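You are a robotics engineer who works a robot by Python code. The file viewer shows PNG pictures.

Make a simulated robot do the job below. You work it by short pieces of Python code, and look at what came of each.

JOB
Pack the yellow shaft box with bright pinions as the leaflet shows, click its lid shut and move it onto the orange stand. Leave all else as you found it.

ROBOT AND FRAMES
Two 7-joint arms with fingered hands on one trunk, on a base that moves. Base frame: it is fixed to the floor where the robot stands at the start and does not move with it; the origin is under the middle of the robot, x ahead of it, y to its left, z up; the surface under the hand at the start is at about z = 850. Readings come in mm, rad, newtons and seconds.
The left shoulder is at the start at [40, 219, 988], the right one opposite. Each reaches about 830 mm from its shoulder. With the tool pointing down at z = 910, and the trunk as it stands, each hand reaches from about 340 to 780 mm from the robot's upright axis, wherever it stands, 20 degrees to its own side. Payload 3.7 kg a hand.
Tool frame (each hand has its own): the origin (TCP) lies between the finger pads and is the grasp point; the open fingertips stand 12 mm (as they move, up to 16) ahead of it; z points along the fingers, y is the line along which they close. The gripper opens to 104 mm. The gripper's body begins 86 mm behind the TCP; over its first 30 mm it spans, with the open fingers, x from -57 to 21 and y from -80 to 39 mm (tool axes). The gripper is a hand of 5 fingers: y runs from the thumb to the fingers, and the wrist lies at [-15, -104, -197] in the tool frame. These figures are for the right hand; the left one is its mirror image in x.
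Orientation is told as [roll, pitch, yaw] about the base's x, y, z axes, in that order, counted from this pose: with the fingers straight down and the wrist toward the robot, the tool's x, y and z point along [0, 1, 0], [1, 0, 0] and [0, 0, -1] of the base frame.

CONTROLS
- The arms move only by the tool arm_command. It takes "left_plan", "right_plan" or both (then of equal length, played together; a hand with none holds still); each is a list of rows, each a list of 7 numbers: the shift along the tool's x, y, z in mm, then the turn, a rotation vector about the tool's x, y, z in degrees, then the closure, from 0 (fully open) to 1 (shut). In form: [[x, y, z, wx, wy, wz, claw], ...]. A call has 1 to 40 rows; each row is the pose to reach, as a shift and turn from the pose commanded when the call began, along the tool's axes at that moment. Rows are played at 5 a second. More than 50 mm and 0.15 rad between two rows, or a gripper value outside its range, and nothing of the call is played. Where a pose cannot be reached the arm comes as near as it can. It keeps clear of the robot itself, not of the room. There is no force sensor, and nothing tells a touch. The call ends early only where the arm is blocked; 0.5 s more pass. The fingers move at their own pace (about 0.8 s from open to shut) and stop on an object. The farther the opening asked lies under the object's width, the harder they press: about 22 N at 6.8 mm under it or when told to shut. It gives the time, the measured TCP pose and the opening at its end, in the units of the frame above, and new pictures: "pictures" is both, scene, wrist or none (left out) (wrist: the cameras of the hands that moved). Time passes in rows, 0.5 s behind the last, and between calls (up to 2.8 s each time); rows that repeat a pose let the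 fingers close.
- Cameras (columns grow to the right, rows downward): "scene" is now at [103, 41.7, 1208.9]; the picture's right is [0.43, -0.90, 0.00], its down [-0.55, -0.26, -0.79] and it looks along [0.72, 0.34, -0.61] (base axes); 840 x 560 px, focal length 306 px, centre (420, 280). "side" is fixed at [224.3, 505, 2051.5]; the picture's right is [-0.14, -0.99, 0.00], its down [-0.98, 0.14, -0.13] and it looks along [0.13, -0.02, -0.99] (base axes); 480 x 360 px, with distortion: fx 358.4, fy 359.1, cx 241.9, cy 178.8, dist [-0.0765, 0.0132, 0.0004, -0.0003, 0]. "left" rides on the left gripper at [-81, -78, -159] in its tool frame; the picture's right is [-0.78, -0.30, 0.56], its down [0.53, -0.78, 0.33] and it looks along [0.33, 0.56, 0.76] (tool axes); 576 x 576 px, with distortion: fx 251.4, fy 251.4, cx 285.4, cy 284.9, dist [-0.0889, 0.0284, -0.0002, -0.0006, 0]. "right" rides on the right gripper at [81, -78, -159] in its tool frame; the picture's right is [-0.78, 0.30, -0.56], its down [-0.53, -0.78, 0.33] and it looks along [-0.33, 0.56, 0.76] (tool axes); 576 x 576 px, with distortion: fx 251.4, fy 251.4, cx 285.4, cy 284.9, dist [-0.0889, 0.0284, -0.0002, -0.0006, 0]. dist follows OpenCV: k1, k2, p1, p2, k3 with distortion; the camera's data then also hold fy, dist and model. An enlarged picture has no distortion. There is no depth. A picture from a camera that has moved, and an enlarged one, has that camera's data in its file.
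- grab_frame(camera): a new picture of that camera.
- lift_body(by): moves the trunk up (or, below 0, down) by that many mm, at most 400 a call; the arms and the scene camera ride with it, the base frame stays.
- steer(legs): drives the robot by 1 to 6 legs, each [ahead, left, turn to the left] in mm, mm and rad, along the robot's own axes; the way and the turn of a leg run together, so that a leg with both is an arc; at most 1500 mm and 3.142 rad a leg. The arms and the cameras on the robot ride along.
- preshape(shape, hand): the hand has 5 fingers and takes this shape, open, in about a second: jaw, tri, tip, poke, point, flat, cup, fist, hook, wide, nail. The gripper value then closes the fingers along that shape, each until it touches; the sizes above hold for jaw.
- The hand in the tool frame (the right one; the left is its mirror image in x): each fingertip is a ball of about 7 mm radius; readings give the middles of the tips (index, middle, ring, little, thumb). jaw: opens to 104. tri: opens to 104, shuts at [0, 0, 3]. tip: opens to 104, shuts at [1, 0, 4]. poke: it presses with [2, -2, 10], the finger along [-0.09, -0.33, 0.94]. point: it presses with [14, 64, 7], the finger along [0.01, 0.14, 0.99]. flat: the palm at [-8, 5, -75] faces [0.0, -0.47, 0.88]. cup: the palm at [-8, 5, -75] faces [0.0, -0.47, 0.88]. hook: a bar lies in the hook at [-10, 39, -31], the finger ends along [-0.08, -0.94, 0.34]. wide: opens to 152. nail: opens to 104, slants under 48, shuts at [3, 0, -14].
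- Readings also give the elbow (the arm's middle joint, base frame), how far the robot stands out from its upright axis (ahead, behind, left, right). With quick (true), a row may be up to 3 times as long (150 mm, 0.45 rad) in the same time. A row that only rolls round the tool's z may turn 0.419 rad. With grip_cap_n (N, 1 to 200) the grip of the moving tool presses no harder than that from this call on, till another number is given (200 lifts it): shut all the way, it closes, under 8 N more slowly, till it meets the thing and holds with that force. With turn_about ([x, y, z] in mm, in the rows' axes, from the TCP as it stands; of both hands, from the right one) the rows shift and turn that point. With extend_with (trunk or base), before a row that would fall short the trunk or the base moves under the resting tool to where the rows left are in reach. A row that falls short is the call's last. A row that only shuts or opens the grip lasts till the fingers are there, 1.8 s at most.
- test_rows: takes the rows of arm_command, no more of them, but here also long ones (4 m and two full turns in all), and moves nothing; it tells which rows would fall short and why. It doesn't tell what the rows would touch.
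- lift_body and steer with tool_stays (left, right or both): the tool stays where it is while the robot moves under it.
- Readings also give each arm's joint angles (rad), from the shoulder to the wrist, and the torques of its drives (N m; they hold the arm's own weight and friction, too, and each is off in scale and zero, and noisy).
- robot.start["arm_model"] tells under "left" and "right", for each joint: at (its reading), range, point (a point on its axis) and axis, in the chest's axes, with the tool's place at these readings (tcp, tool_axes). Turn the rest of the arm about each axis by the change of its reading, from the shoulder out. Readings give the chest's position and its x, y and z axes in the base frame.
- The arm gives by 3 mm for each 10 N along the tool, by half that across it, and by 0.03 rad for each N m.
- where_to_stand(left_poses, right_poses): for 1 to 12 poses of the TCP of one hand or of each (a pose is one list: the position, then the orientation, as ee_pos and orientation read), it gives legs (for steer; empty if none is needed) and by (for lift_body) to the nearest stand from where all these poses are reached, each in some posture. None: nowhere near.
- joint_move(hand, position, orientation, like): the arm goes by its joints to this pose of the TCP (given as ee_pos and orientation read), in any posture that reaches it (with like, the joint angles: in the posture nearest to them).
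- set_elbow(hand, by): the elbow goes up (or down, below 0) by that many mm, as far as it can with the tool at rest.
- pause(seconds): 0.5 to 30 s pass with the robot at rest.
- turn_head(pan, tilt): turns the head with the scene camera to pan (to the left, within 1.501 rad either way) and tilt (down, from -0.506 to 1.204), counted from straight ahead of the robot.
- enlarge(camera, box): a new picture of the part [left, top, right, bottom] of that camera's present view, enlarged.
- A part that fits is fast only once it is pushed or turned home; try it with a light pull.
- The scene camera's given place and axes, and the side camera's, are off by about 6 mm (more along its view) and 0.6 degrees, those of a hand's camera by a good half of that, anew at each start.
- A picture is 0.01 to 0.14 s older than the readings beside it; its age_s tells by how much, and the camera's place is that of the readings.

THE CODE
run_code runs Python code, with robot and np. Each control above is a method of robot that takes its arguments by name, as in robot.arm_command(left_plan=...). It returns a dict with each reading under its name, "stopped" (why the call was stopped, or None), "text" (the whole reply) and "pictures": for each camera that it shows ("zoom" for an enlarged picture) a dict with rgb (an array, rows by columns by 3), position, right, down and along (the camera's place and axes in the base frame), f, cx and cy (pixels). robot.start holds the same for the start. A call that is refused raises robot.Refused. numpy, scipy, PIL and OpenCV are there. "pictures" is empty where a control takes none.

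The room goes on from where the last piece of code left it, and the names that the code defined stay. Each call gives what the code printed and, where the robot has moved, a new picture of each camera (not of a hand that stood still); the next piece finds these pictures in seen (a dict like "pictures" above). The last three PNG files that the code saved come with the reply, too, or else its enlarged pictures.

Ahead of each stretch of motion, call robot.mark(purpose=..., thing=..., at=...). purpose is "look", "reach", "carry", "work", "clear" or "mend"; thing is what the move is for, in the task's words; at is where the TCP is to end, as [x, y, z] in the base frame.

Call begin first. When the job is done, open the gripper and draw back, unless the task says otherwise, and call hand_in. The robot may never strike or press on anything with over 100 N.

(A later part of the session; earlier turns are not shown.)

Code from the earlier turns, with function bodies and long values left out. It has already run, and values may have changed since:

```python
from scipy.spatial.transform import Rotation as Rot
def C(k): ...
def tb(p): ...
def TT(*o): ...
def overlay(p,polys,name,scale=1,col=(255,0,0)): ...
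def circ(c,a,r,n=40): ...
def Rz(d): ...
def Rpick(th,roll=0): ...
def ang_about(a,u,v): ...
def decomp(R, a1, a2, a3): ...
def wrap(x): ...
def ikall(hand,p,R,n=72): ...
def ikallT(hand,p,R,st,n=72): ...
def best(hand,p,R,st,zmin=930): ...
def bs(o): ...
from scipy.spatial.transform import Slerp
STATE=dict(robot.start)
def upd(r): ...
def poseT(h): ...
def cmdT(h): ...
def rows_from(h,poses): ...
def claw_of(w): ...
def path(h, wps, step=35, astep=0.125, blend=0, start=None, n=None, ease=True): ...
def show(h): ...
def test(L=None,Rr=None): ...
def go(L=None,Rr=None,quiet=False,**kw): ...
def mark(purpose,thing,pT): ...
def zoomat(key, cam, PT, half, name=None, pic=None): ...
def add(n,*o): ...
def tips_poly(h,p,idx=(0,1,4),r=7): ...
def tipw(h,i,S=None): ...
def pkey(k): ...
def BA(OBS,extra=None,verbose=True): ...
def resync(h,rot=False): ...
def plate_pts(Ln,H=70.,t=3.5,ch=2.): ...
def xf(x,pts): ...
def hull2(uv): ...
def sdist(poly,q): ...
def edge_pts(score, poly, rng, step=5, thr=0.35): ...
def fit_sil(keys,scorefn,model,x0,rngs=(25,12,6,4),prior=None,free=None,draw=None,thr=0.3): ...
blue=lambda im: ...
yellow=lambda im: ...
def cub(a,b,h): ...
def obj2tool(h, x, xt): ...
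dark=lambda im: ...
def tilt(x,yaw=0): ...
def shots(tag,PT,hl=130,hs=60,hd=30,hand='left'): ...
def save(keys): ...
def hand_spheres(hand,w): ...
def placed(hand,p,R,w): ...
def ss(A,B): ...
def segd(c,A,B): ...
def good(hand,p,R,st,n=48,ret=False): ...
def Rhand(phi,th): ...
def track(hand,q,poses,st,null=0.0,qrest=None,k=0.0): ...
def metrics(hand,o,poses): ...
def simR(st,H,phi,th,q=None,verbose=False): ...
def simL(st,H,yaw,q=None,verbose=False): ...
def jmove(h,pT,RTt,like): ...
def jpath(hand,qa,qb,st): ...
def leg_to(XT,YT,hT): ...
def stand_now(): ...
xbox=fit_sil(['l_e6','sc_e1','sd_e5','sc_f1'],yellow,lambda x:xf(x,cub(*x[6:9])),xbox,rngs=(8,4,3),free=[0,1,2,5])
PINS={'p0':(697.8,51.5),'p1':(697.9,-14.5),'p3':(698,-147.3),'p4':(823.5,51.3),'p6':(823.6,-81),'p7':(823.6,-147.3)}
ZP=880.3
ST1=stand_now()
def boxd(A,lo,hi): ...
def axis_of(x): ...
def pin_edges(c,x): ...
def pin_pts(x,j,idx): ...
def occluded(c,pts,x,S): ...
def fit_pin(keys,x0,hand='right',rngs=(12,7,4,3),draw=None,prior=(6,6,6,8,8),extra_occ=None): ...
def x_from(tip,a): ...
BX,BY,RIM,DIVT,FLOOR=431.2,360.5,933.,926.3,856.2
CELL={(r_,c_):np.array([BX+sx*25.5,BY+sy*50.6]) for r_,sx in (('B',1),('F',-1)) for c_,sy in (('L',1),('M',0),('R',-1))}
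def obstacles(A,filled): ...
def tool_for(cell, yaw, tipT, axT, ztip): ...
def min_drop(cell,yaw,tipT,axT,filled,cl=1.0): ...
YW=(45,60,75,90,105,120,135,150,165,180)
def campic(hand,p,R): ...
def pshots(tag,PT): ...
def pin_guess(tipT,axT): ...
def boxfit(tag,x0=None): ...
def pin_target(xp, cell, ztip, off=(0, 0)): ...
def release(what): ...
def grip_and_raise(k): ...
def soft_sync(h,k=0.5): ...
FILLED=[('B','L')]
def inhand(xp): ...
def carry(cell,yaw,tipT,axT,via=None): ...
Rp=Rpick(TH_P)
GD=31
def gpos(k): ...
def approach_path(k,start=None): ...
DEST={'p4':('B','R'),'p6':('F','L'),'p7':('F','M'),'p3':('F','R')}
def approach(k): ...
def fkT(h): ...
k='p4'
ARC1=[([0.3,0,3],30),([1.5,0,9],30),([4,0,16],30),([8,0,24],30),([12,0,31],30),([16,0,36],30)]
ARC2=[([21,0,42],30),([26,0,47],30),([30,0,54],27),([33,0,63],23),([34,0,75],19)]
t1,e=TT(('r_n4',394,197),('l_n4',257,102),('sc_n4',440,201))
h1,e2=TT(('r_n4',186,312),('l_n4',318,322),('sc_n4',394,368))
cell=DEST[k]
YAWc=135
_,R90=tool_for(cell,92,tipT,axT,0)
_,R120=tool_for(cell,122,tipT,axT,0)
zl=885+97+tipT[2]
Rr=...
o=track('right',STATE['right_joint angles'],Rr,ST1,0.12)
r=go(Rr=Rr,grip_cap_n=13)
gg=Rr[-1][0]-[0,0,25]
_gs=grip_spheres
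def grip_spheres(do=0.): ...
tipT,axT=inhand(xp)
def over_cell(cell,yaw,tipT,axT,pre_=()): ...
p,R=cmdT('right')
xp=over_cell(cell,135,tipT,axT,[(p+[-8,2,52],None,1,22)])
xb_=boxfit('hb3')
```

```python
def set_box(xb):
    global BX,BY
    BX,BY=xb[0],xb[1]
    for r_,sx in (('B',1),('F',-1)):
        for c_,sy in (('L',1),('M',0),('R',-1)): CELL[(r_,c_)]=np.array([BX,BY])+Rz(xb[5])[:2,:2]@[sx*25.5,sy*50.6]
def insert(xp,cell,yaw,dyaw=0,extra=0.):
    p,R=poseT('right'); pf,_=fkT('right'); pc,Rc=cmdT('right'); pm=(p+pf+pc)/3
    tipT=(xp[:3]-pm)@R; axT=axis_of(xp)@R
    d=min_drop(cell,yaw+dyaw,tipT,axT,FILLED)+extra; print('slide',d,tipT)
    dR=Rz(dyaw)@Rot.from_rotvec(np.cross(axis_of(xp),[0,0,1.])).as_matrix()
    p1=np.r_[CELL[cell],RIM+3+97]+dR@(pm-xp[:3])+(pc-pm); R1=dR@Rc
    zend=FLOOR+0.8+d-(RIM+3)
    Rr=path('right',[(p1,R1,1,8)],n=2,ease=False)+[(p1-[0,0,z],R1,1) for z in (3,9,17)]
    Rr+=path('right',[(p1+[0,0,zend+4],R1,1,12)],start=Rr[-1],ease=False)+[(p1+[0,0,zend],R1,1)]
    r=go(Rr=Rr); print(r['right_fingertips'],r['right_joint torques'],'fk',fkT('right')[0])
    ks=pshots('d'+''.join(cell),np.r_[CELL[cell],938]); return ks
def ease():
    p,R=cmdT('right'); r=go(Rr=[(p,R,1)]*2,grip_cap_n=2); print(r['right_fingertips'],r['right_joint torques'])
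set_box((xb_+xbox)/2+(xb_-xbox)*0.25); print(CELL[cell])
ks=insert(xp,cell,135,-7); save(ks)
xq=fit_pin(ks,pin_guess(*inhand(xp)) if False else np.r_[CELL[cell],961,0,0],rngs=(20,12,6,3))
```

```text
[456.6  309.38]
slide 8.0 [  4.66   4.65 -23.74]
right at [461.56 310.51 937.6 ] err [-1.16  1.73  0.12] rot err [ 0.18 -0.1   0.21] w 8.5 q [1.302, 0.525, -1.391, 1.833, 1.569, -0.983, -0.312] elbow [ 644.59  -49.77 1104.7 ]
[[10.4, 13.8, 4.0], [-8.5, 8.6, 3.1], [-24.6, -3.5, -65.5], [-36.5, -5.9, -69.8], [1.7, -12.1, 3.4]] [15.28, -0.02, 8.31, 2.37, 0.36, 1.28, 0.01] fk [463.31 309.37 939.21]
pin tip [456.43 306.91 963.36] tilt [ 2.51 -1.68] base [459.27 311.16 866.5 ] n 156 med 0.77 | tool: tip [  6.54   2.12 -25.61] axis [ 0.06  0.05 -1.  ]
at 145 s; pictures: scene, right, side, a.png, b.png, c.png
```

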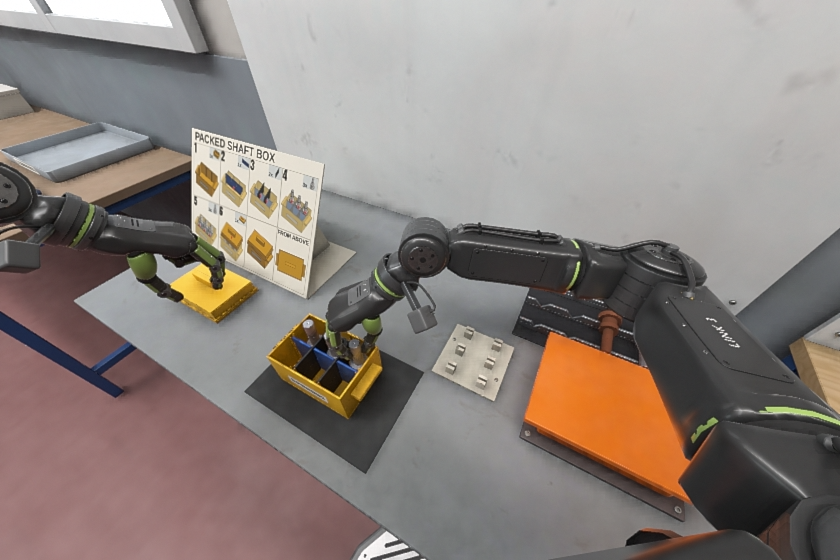

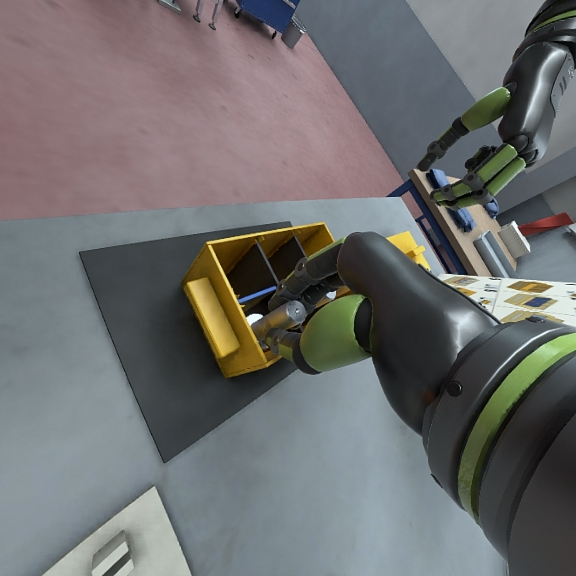

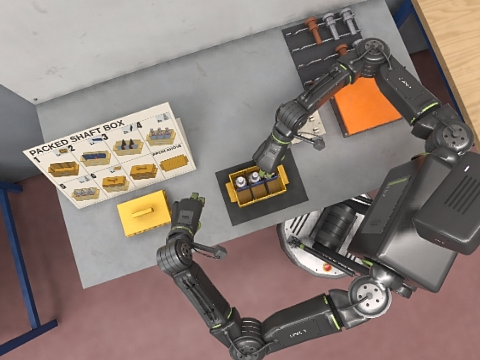

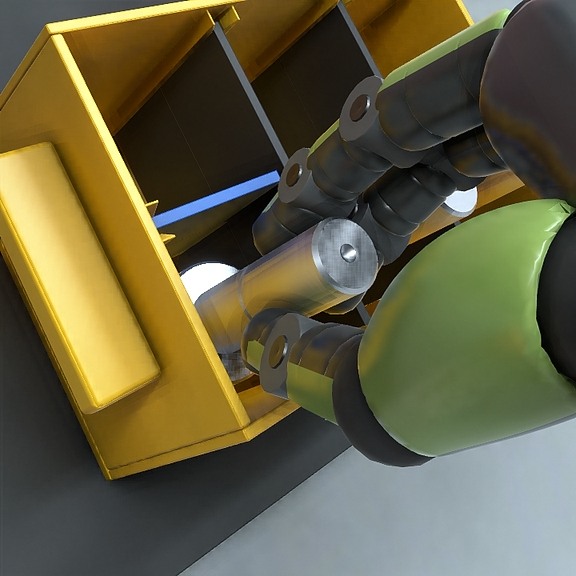

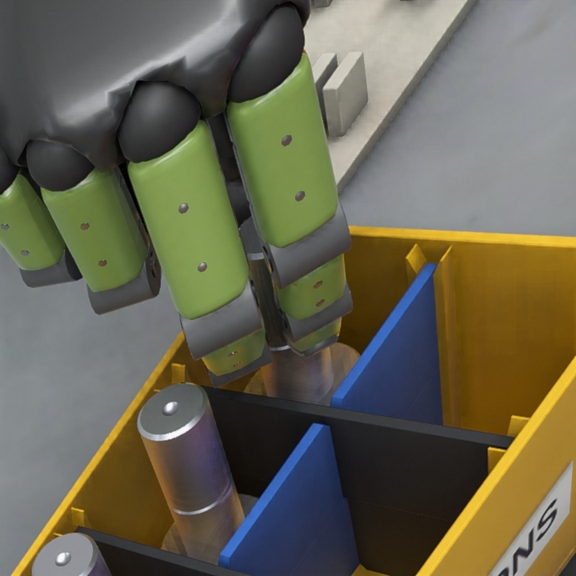

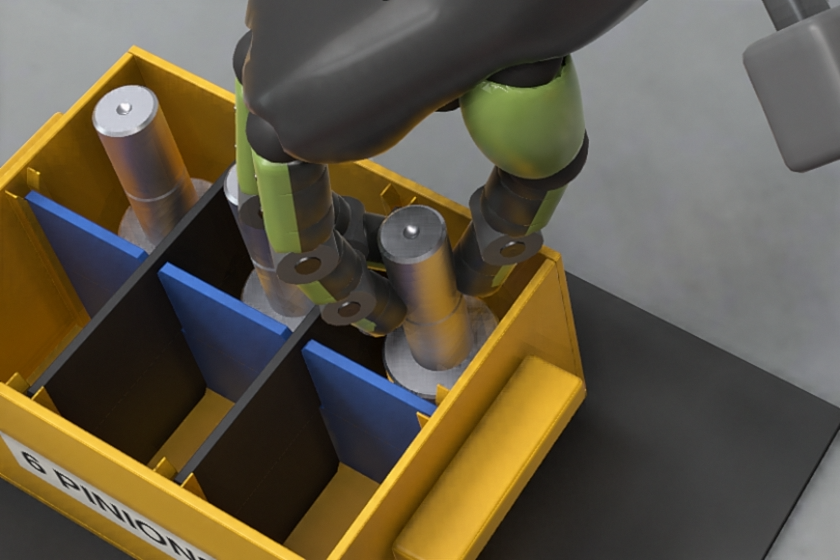

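```python
ease(); release('third bright pinion'); FILLED.append(cell)
def gpos(k): return np.array([PINS[k][0]+GD,PINS[k][1],ZP+0.2])
k='p6'; r=approach(k); g=gpos(k)
def check_grasp(k):
    g=gpos(k); zoomat('r_i'+k,'right',g,70); zoomat('sc_i'+k,'scene',g,30)
    for kk,n in zip(('r_i'+k,'sc_i'+k),'ab'):
        c=C(kk); overlay(c,tips_poly('right',c)+[circ(tb([PINS[k][0]+s,PINS[k][1],ZP]),tb([1,0,0]),rr) for s,rr in ((0.5,8.6),(32,9),(60,17))],n+'.png',1)
    zoomat('l_i'+k,'left',(BX,BY,925),80,'c.png')
check_grasp(k)
```

```text
right at [461.93 310.85 938.6 ] err [-0.79  2.07  1.12] rot err [ 0.18 -0.1   0.21] w 9.8 q [1.304, 0.525, -1.391, 1.833, 1.571, -0.983, -0.311] elbow [ 643.76  -50.93 1105.5 ]
[[9.5, 13.3, 5.7], [-8.5, 12.2, 3.4], [-25.8, -5.4, -63.6], [-36.5, -6.0, -70.0], [1.6, -13.7, 2.0]] [15.31, -0.1, 8.0, 1.6, 0.36, 1.05, -0.05]
rows 23 [  0.57  28.66 219.43   0.     0.4    0.16] stand 37.1
right at [854.66 -80.47 880.  ] err [ 0.06  0.53 -0.5 ] rot err [ 0.29  0.09 -0.02] w 30.7 q [1.047, 1.597, -1.45, 1.639, 2.005, -0.407, -1.344] elbow [ 556.51 -353.54 1175.3 ]
[[8.2, 21.3, 3.7], [-9.5, 23.0, 4.4], [-25.5, -8.0, -55.4], [-35.7, -7.6, -62.0], [0.4, -23.0, 3.9]]
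fk [855.68 -80.48 880.19]
at 153 s; pictures: scene, right, side, a.png, b.png, c.png
```

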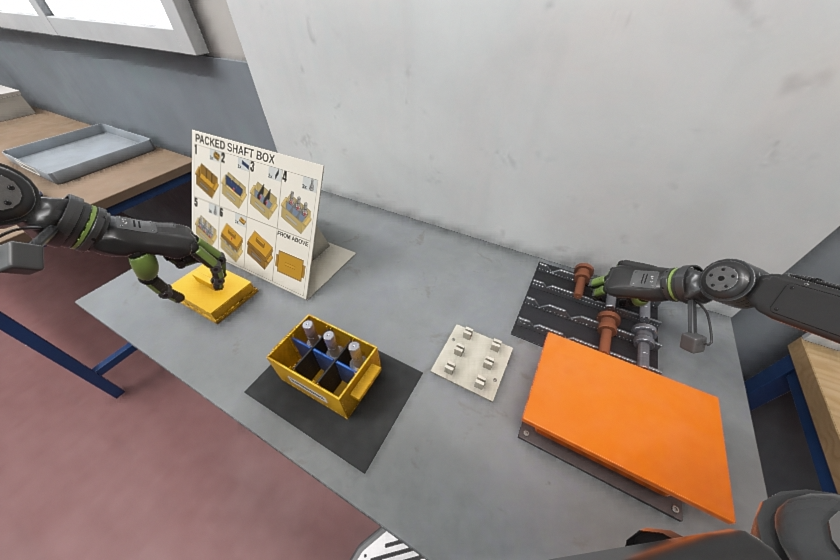

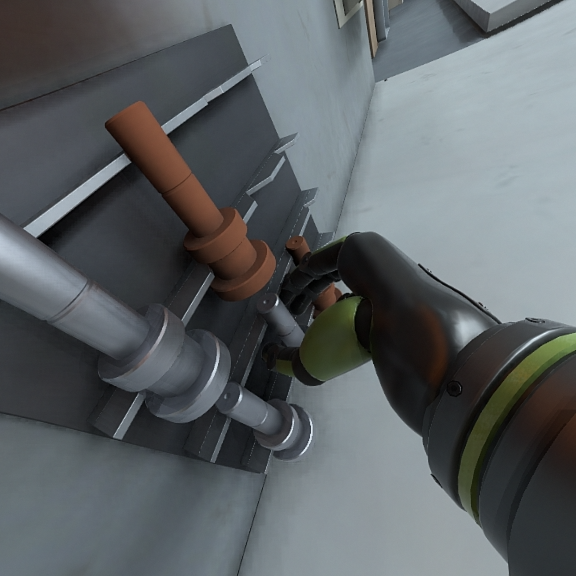

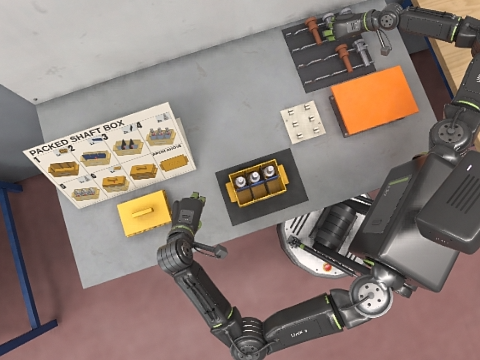

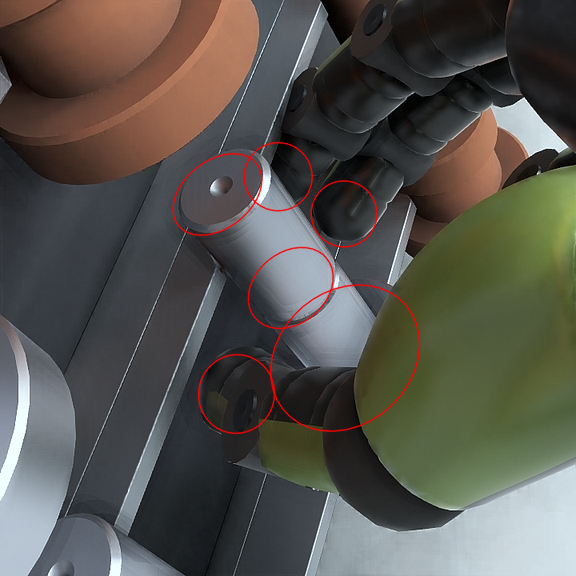

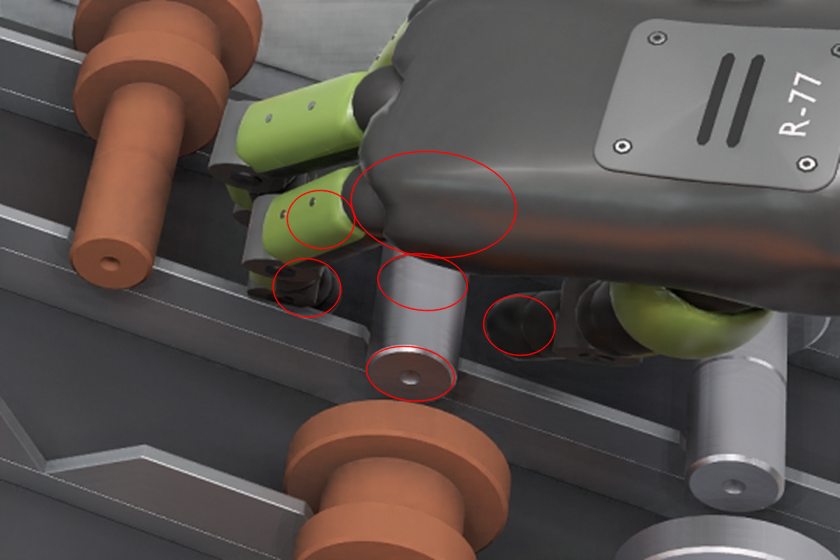

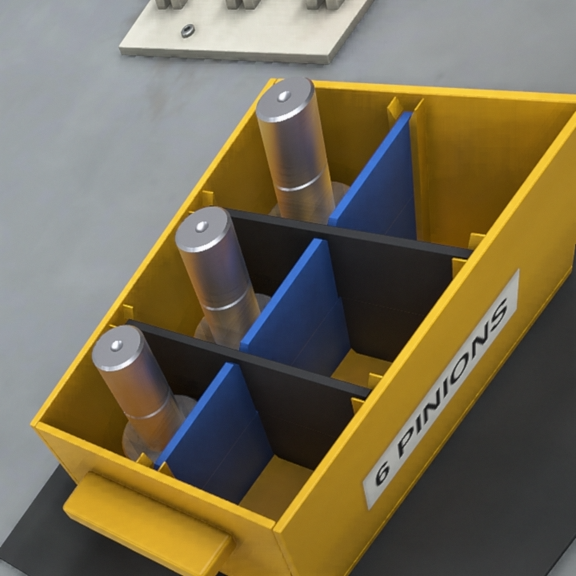

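```python
import inspect
print(cmdT('right'),poseT('right'),STATE['right_joint angles'])
```

```text
(array([854.6, -81. , 880.5]), array([[-0.87,  0.  ,  0.5 ],
       [ 0.  ,  1.  ,  0.  ],
       [-0.5 ,  0.  , -0.87]])) (array([854.66, -80.47, 880.  ]), array([[-0.87,  0.  ,  0.5 ],
       [ 0.  ,  1.  ,  0.  ],
       [-0.5 ,  0.  , -0.87]])) [1.047, 1.597, -1.45, 1.639, 2.005, -0.407, -1.344]
at 153 s; pictures: none, as the robot has not moved
```

```python
g=g+np.array([0,0,0.5])
r=go(Rr=[(g,Rp,claw_of(22)),(g,Rp,1.0)],grip_cap_n=16); print(r['right_fingertips'],r['right_grip_width'])
mark('carry','fourth bright pinion',np.r_[CELL[('F','L')],945])
r=go(Rr=[(g+np.array(d),Rpick(th),1) for d,th in ARC1]); print(r['right_fingertips'],r['right_grip_width'])
zoomat('r_a6','right',g+[0,0,20],100,'a.png'); zoomat('sc_a6','scene',g+[0,0,20],35,'b.png')
```

```text
right at [853.2  -82.23 881.3 ] err [-1.4  -1.23  0.3 ] rot err [0.34 0.03 0.1 ] w 18.3 q [1.047, 1.599, -1.449, 1.641, 2.005, -0.41, -1.346] elbow [ 558.76 -355.6  1175.6 ]
[[8.2, 13.9, 2.0], [-7.7, 14.6, 2.8], [-24.7, -7.2, -64.0], [-36.1, -6.8, -69.5], [0.8, -12.8, 1.8]] 18.3
right at [869.84 -80.42 915.1 ] err [-0.76  0.58 -1.9 ] rot err [0.17 0.44 0.1 ] w 13.4 q [1.094, 1.599, -1.375, 1.604, 1.977, -0.536, -1.309] elbow [ 557.46 -354.95 1177.  ]
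[[8.3, 14.4, 4.0], [-9.5, 13.5, 4.7], [-25.7, -3.8, -66.3], [-37.7, -4.9, -70.7], [0.9, -12.1, 1.5]] 13.4
at 156 s; pictures: scene, right, side, a.png, b.png
```

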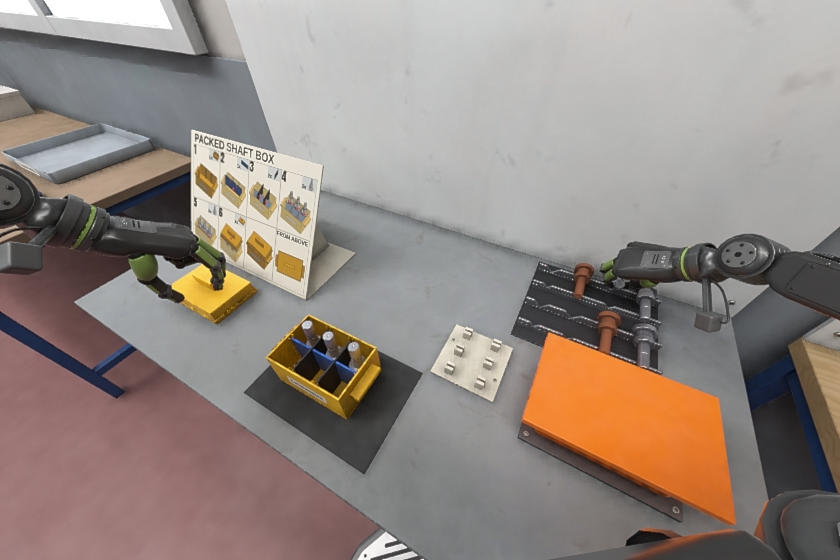

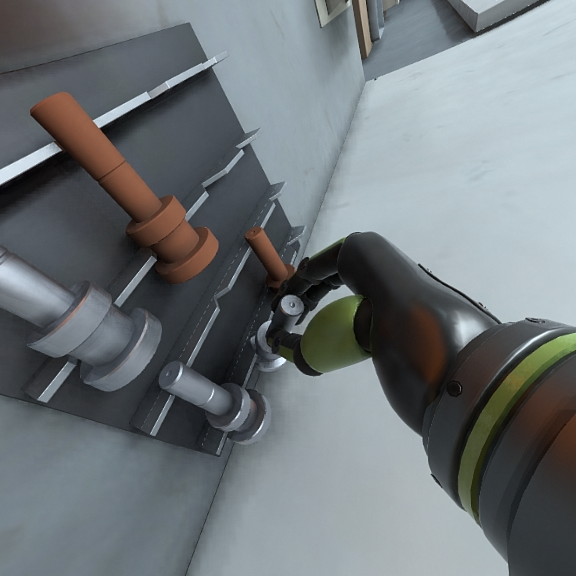

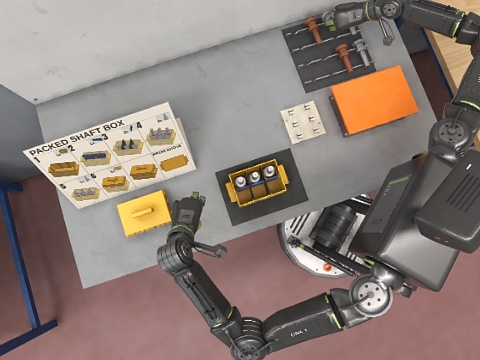

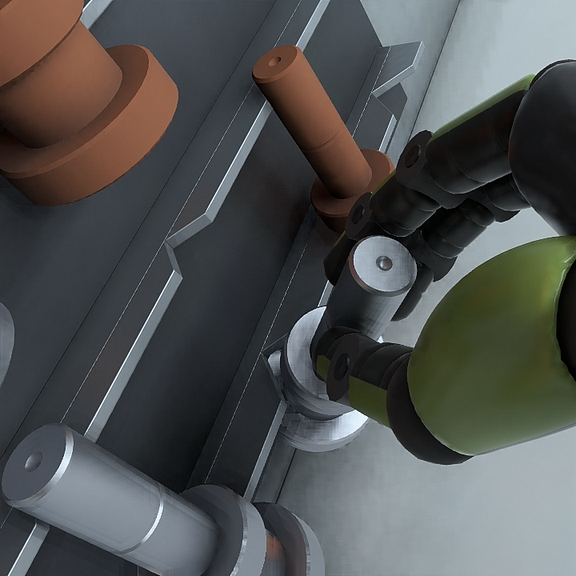

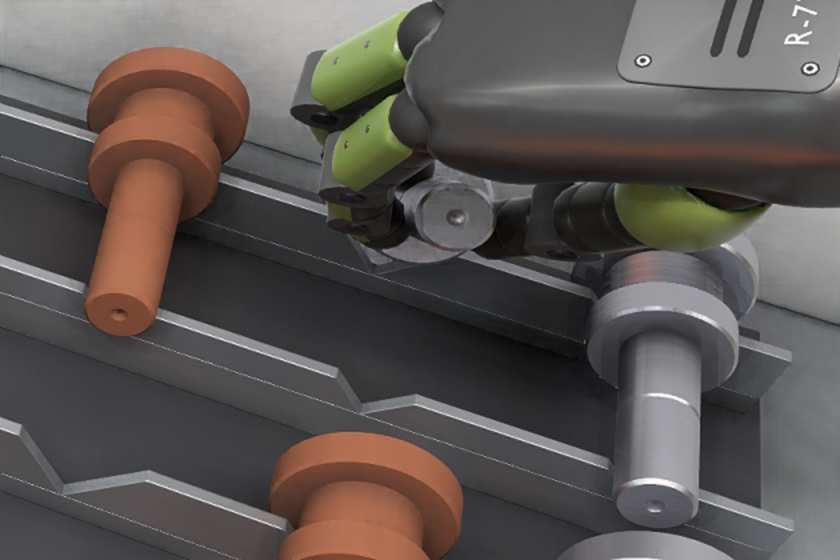

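```python
r=go(Rr=[(g+np.array(d),Rpick(th),1) for d,th in ARC2]); print(r['right_fingertips'],r['right_grip_width'])
p,R=poseT('right')
zoomat('r_b6','right',p+[0,0,-10],100); zoomat('sc_b6','scene',p+[0,0,-15],35); zoomat('sd_b6','side',p+[0,0,-15],30)
xp=fit_pin(['r_b6','sc_b6'],pin_guess(np.array([3,3,-27]),np.array([0.05,0.06,-1])),rngs=(25,15,8,4,3),draw=['a.png','b.png'])
```

```text
right at [887.69 -79.14 955.5 ] err [-0.91  1.86 -0.5 ] rot err [0.29 0.09 0.04] w 12.2 q [1.201, 1.484, -1.258, 1.368, 2.018, -0.932, -1.269] elbow [ 577.54 -327.62 1167.1 ]
[[9.3, 14.5, 3.6], [-11.0, 9.5, 3.4], [-25.7, -3.8, -66.3], [-37.7, -4.9, -70.7], [0.7, -10.8, 1.5]] 12.2
pin tip [876.06 -75.42 981.56] tilt [ -3.68 -17.99] base [906.01 -81.55 889.51] n 268 med 0.5 | tool: tip [  2.56   3.85 -28.41] axis [-0.02  0.07 -1.  ]
at 157 s; pictures: scene, right, side, a.png, b.png
```

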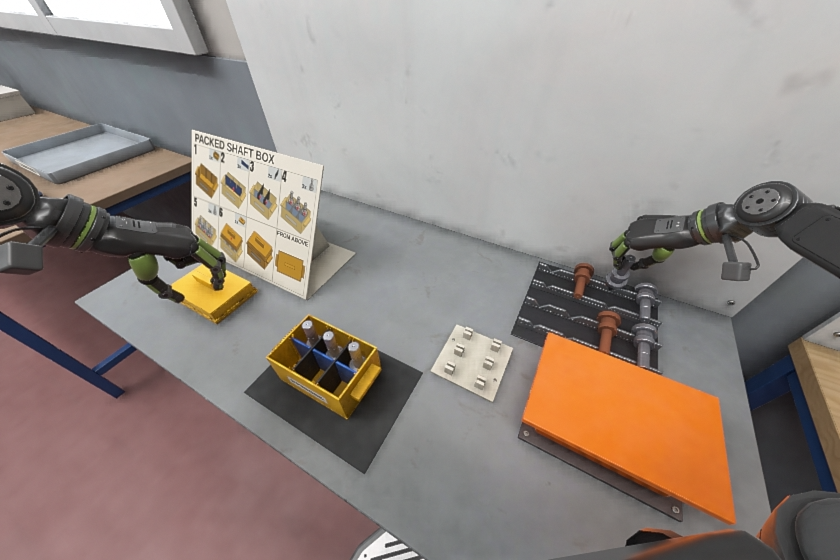

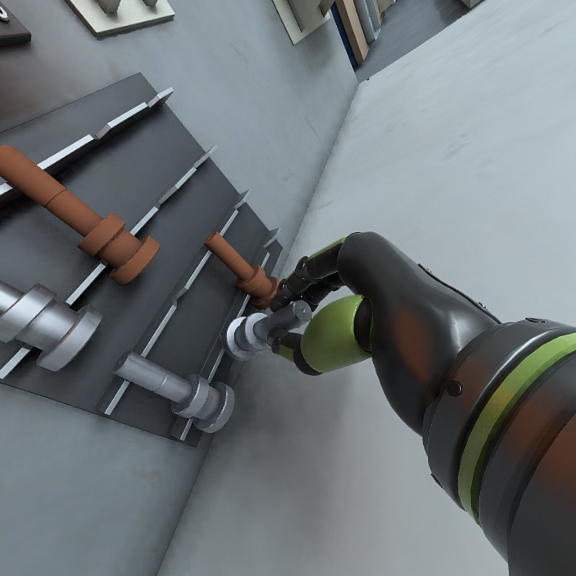

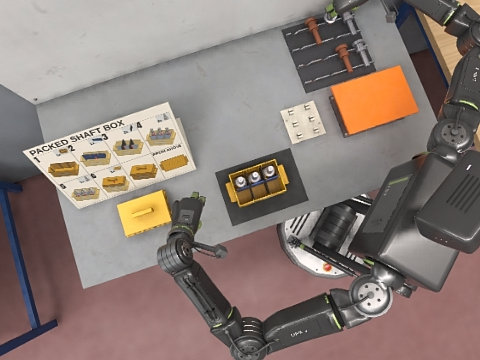

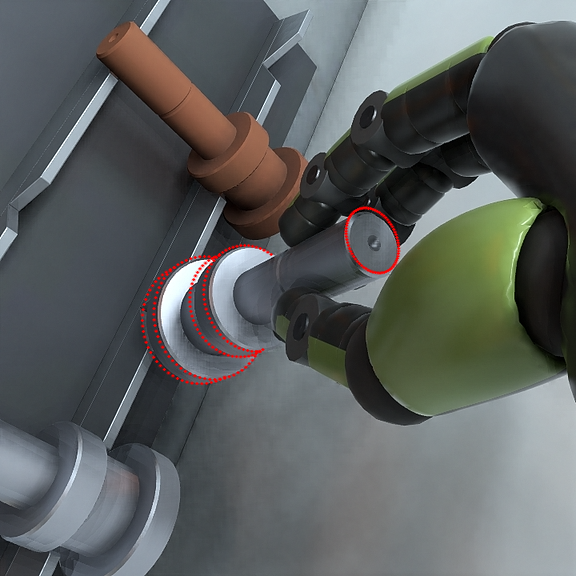

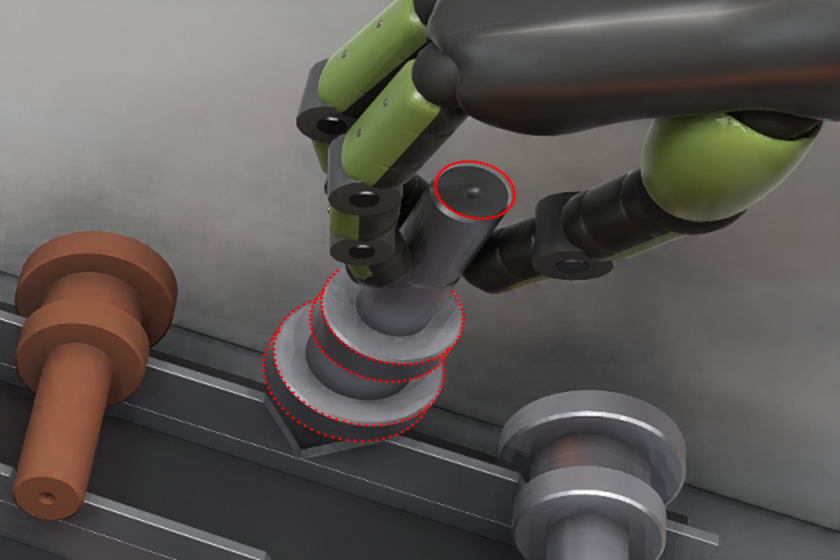

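```python
tipT,axT=inhand(xp); cell=('F','L')
for yaw in range(30,181,15):
    p_,R_=tool_for(cell,yaw,tipT,axT,FLOOR+97+10)
    print(yaw,min_drop(cell,yaw,tipT,axT,FILLED),round(good('right',p_,R_,ST1),2))
```

```text
30 11.0 -0.18
45 10.0 -0.02
60 15.0 0.13
75 15.0 0.27
90 11.0 0.37
105 11.0 0.43
120 13.0 0.43
135 16.0 0.37
150 17.0 0.26
165 17.0 0.01
180 15.0 -0.35
at 157 s; pictures: none, as the robot has not moved
```

```python
def over_cell(cell,yaw,tipT,axT,pre_=(),dry=False,last=(4,-3,10),**kw):
    pt,Rt=tool_for(cell,yaw,tipT,axT,RIM+7+97); p,R=cmdT('right')
    Rr=path('right',list(pre_)+[(pt+np.array(last),Rt,1,24),(pt,Rt,1,10)],blend=0.7)
    for a,Ra,_ in Rr:
        b=a+Ra@(tipT-axT*97); d=np.linalg.norm(np.maximum(np.abs(b[:2]-[BX,BY])-[52,78],0))
        if dry: print(b.round(0),end=' ')
        assert d>28 or b[2]>RIM+4,(b,d)
        for f in FILLED: assert np.linalg.norm(b[:2]-CELL[f])>38 or b[2]>962,(b,f)
    o=track('right',STATE['right_joint angles'],Rr,ST1,0.12); m=metrics('right',o,Rr); print(len(Rr),m); assert m[0]>0.08 and m[3]<1
    if dry: return Rr
    r=go(Rr=Rr,**kw); print(r['right_fingertips'])
    ks=pshots('c'+''.join(cell),np.r_[CELL[cell],965])
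    return fit_pin(ks,pin_guess(tipT,axT),rngs=(18,10,5,3),draw=['a.png','b.png','c.png'])
def wpb(b,yaw,step):
    _,Rt=tool_for(cell,yaw,tipT,axT,0); return (np.array(b,float)-Rt@(tipT-axT*97),Rt,1,step)
print(PINS)
yaw=90
pre_=[wpb((890,-72,916),90,14),wpb((850,10,922),90,28),wpb((720,200,925),90,36),wpb((560,330,950),90,36),wpb((490,372,969),90,30)]
Rr=over_cell(cell,yaw,tipT,axT,pre_,dry=True,last=(9,-4,29))
```

```text
{'p0': (np.float64(692.6488168579762), 51.5), 'p1': (697.9, -14.5), 'p3': (698, -147.3), 'p4': (823.5, 51.3), 'p6': (823.6, -81), 'p7': (823.6, -147.3)}
[905. -82. 893.] [899. -78. 901.] [892. -73. 911.] [883. -57. 917.] [871. -32. 919.] [858.  -7. 921.] [843.  20. 922.] [823.  49. 923.] [803.  79. 923.] [782. 109. 924.] [762. 138. 924.] [742. 168. 924.] [720. 197. 926.] [694. 221. 929.] [667. 243. 933.] [639. 266. 938.] [611. 289. 942.] [583. 311. 946.] [556. 331. 951.] [531. 347. 958.] [506. 362. 965.] [482. 375. 969.] [460. 385. 969.] [438. 395. 969.] [419. 404. 968.] [411. 407. 961.] [408. 409. 951.] [406. 410. 943.] [405. 410. 940.] 29 [  0.53 -10.11 241.32   0.     0.98   0.16]
at 157 s; pictures: none, as the robot has not moved
```

```python
o=track('right',STATE['right_joint angles'],Rr,ST1,0.12)
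for i in range(0,len(Rr),2): print(i,metrics('right',o[i:i+1],Rr[i:i+1]),o[i][0].round(2))
for y2 in (90,105,120):
    pt,Rt=tool_for(cell,y2,tipT,axT,FLOOR+97+11)
    P=Rr+path('right',[(pt,Rt,1,20)],start=Rr[-1]); oo=track('right',STATE['right_joint angles'],P,ST1,0.12); print(y2,metrics('right',oo[-1:],P[-1:]),oo[-1][0].round(2))
```

```text
0 [  0.84  12.38 255.79   0.     0.98   0.  ] [ 1.21  1.46 -1.25  1.35  2.02 -0.98 -1.25]
2 [  0.72  -9.09 248.51   0.     1.29   0.  ] [ 1.29  1.31 -1.2   1.05  2.09 -1.29 -1.25]
4 [  0.72  -2.67 247.7    0.     1.28   0.  ] [ 1.31  1.28 -1.2   1.13  2.07 -1.28 -1.12]
6 [  0.82  10.84 246.84   0.     1.19   0.  ] [ 1.32  1.26 -1.22  1.31  2.01 -1.19 -0.94]
8 [  0.92  23.27 245.03   0.     1.09   0.  ] [ 1.33  1.22 -1.24  1.49  1.91 -1.09 -0.72]
10 [  0.9   30.8  242.64   0.     1.02   0.  ] [ 1.36  1.14 -1.28  1.62  1.78 -1.02 -0.48]
12 [  0.82  33.93 241.32   0.     0.99   0.  ] [ 1.39  1.01 -1.31  1.69  1.64 -0.99 -0.25]
14 [  0.72  34.11 244.54   0.     0.99   0.  ] [ 1.44  0.9  -1.35  1.79  1.49 -0.99  0.  ]
16 [  0.67  34.09 249.65   0.     1.02   0.  ] [ 1.48  0.75 -1.38  1.84  1.36 -1.02  0.24]
18 [  0.67  34.08 256.96   0.     1.06   0.  ] [ 1.52  0.58 -1.4   1.84  1.26 -1.06  0.44]
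20 [  0.69  34.08 268.     0.     1.12   0.  ] [ 1.56  0.43 -1.41  1.82  1.21 -1.12  0.59]
22 [  0.69  34.07 275.47   0.     1.15   0.  ] [ 1.58  0.29 -1.43  1.8   1.16 -1.15  0.7 ]
24 [  0.57  34.07 279.9    0.     1.18   0.  ] [ 1.6   0.17 -1.45  1.77  1.12 -1.18  0.8 ]
26 [  0.54  34.07 272.97   0.     1.16   0.  ] [ 1.58  0.14 -1.48  1.77  1.07 -1.16  0.84]
28 [  0.53  34.07 268.02   0.     1.14   0.  ] [ 1.56  0.13 -1.5   1.77  1.05 -1.14  0.85]
90 [  0.54  34.07 226.17   0.     1.06   0.  ] [ 1.44  0.13 -1.61  1.75  0.88 -1.06  0.9 ]
105 [  0.57  34.08 225.32   0.     0.9    0.  ] [ 1.43  0.17 -1.59  1.69  1.1  -0.9   0.5 ]
120 [  0.57  34.11 221.42   0.     0.85   0.  ] [ 1.42  0.17 -1.56  1.58  1.39 -0.85  0.02]
at 157 s; pictures: none, as the robot has not moved
```

```python
def wpt(b,th,step):
    Rt=Rpick(th); return (np.array(b,float)-Rt@(tipT-axT*97),Rt,1,step)
pre_=[wpt((895,-72,919),15,15),wpt((850,10,924),8,28),wpb((720,200,926),90,36),wpb((560,330,950),90,36),wpb((490,372,969),90,30)]
Rr=over_cell(cell,yaw,tipT,axT,pre_,dry=True,last=(9,-4,29))
o=track('right',STATE['right_joint angles'],Rr,ST1,0.12); m=metrics('right',o,Rr)
assert m[1]>0
xp=over_cell(cell,yaw,tipT,axT,pre_,last=(9,-4,29),grip_cap_n=13)
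xb_=boxfit('bFL'); print(xb_)
```

```text
[905. -82. 895.] [900. -77. 908.] [892. -66. 918.] [879. -43. 921.] [865. -18. 922.] [850.   9. 924.] [831.  38. 924.] [810.  69. 924.] [788. 100. 925.] [767. 131. 925.] [746. 162. 925.] [724. 192. 926.] [699. 217. 929.] [671. 240. 933.] [643. 262. 937.] [616. 285. 942.] [588. 307. 946.] [561. 328. 950.] [535. 345. 957.] [510. 360. 964.] [486. 373. 968.] [464. 384. 969.] [442. 394. 969.] [421. 403. 968.] [412. 407. 962.] [409. 408. 953.] [406. 410. 944.] [405. 410. 940.] 28 [  0.53  10.01 237.97   0.     0.95   0.13]
28 [  0.53  10.01 237.97   0.     0.95   0.13]
right at [ 408.59  409.59 1010.7 ] err [0.75 1.32 2.26] rot err [ 0.16 -0.14 -0.17] w 11.9 q [1.597, 0.162, -1.531, 1.787, 1.061, -1.115, 0.873] elbow [ 603.43   57.85 1185.4 ]
[[9.3, 14.5, 3.6], [-9.1, 12.0, 3.2], [-25.7, -3.8, -66.3], [-37.7, -4.9, -70.7], [0.7, -10.8, 1.5]]
pin tip [ 407.25  412.2  1033.18] tilt [-0.01 -0.2 ] base [407.58 412.18 936.18] n 454 med 0.58 | tool: tip [  0.95   4.19 -22.26] axis [-0.01  0.07 -1.  ]
fit [431.36 360.58 932.91   0.     0.     0.01 104.13 155.52  80.05] n [180, 199, 248] med [0.23, 0.39, 0.54]
[431.36 360.58 932.91   0.     0.     0.01 104.13 155.52  80.05]
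at 164 s; pictures: scene, right, side, a.png, b.png, c.png
```

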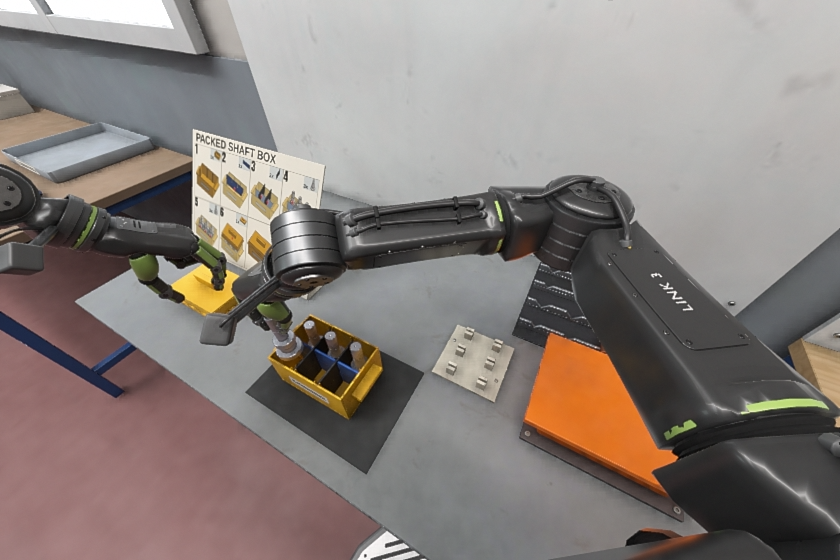

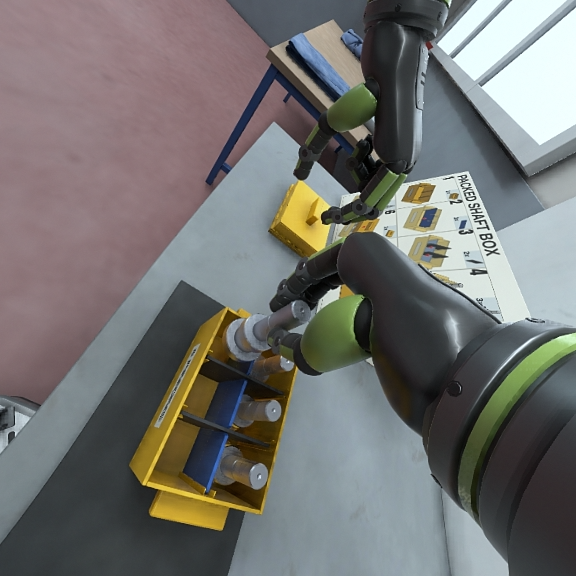

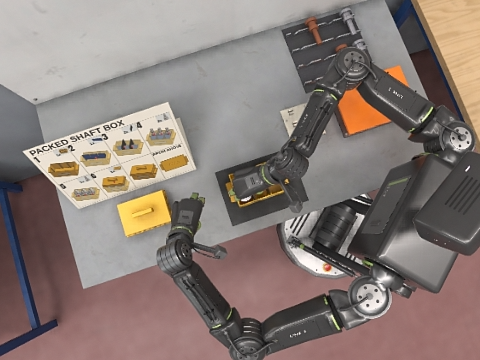

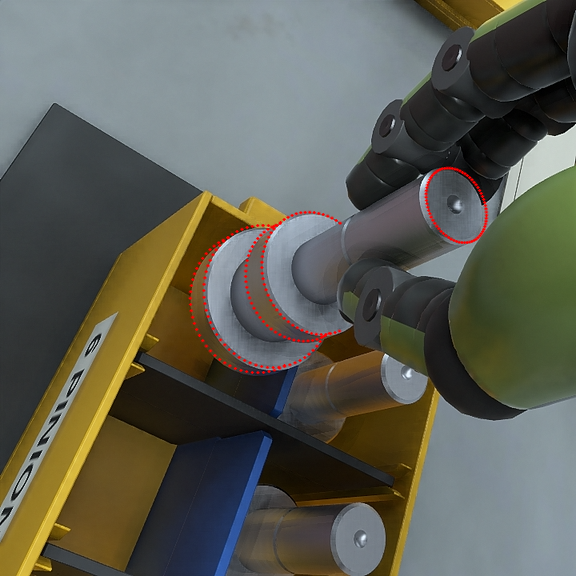

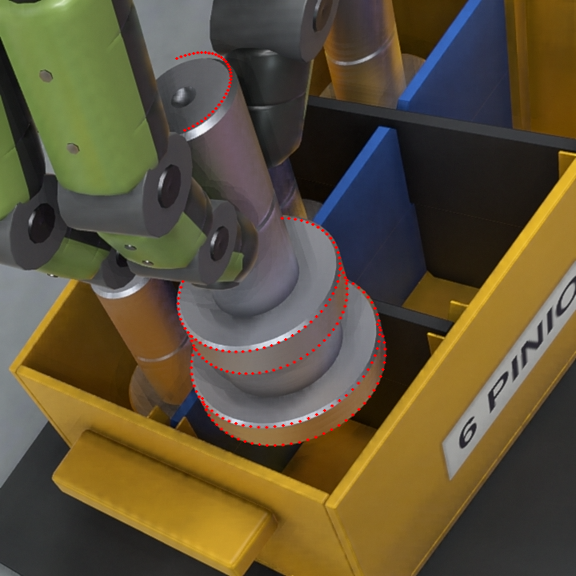

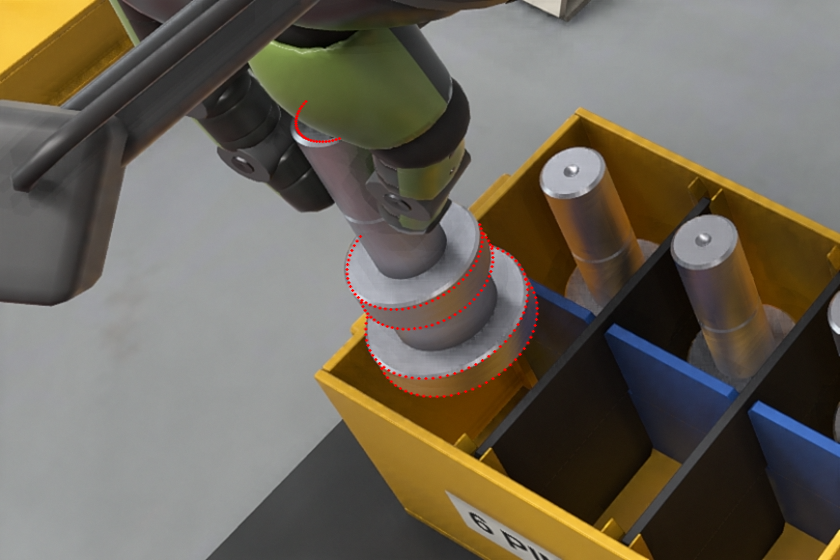

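```python
set_box(xb_); print(CELL[cell])
ks=insert(xp,cell,yaw,0)
p,R=poseT('right')
xq=fit_pin(ks,pin_guess(np.array([1,4.2,-22]),np.array([-0.01,0.07,-1])),rngs=(12,6,3),draw=['a.png','b.png','c.png'],extra_occ=lambda c,pts:pts[:,2]<936)
```

```text
[405.85 411.17]
slide 6.0 [  0.61   4.96 -22.86]
right at [406.04 409.57 935.8 ] err [-0.32  2.32  0.55] rot err [-0.08  0.23 -0.02] w 12.0 q [1.454, 0.161, -1.614, 1.772, 0.895, -1.044, 0.909] elbow [ 605.08   61.71 1139.9 ]
[[7.9, 13.9, 4.5], [-9.1, 12.0, 3.2], [-25.7, -3.8, -66.3], [-37.7, -4.9, -70.7], [0.7, -10.8, 1.5]] [15.52, -0.82, 8.65, 1.2, -0.86, 0.84, -0.03] fk [406.8  408.18 938.54]
pin tip [404.71 412.11 959.53] tilt [ 0.96 -4.53] base [412.37 413.73 862.85] n 34 med 0.63 | tool: tip [  1.14   4.12 -23.52] axis [ 0.07  0.05 -1.  ]
at 167 s; pictures: scene, right, side, a.png, b.png, c.png
```

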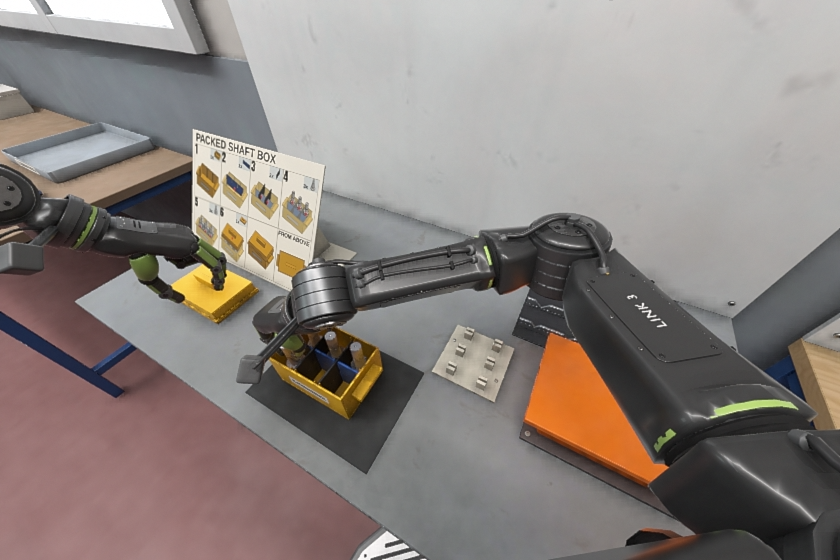

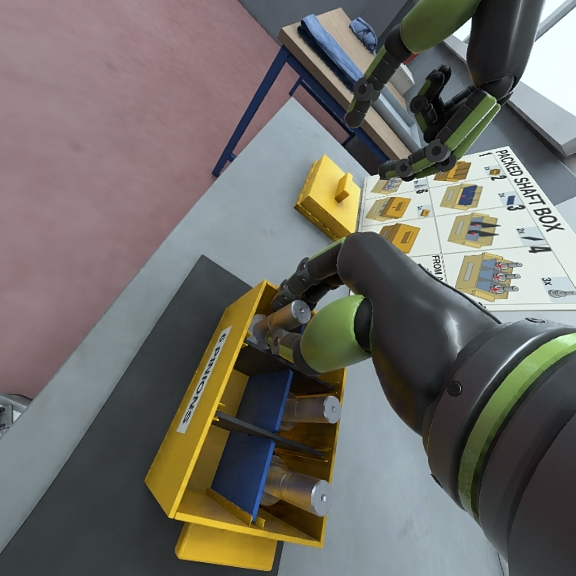

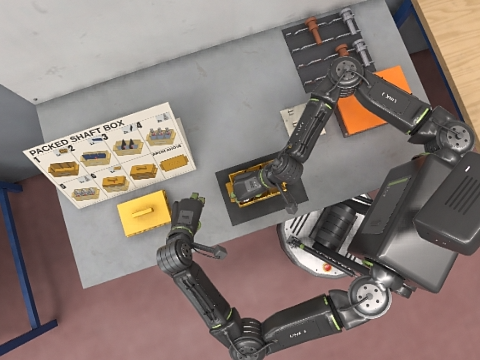

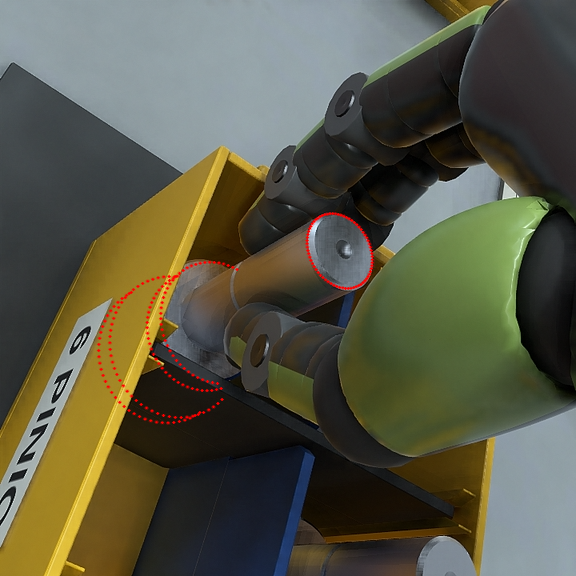

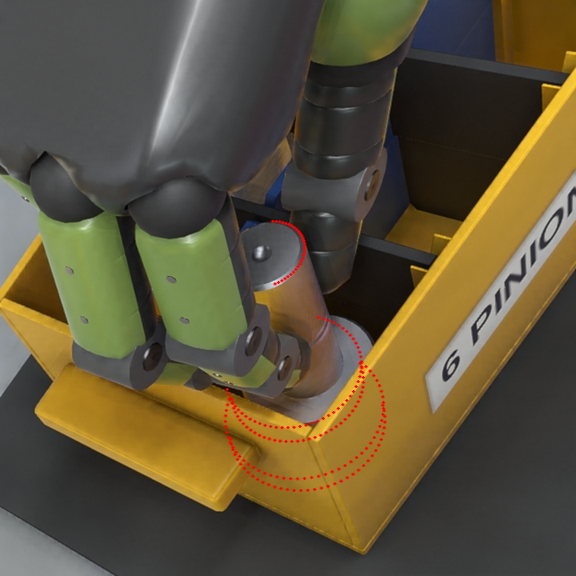

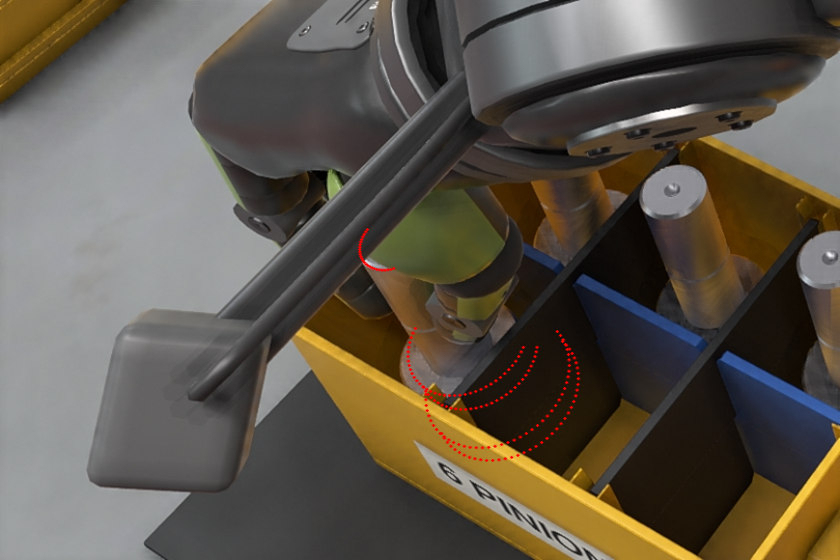

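```python
ease()
r=release('fourth bright pinion'); FILLED.append(cell); show('right')
zoomat('r_eFL','right',(BX,BY,925),110,'a.png'); zoomat('l_eFL','left',(BX,BY,925),80,'b.png')
```

```text
right at [405.71 409.43 936.8 ] err [-0.65  2.18  1.55] rot err [-0.08  0.23 -0.02] w 14.6 q [1.456, 0.161, -1.614, 1.772, 0.895, -1.044, 0.909] elbow [ 605.08   61.71 1139.9 ]
[[7.9, 13.9, 4.5], [-9.0, 14.3, 2.7], [-24.5, -4.7, -64.0], [-35.8, -5.9, -69.1], [-0.3, -12.4, 2.5]] [15.9, 0.14, 8.07, 1.75, -0.7, 0.45, -0.05]
right at [406.78 408.11 975.2 ] err [0.42 0.85 1.95] rot err [-0.08  0.23 -0.02] w 32.2 q [1.532, 0.162, -1.573, 1.787, 0.99, -1.082, 0.895] elbow [ 604.68   62.81 1166.  ]
at 169 s; pictures: scene, right, side, a.png, b.png
```

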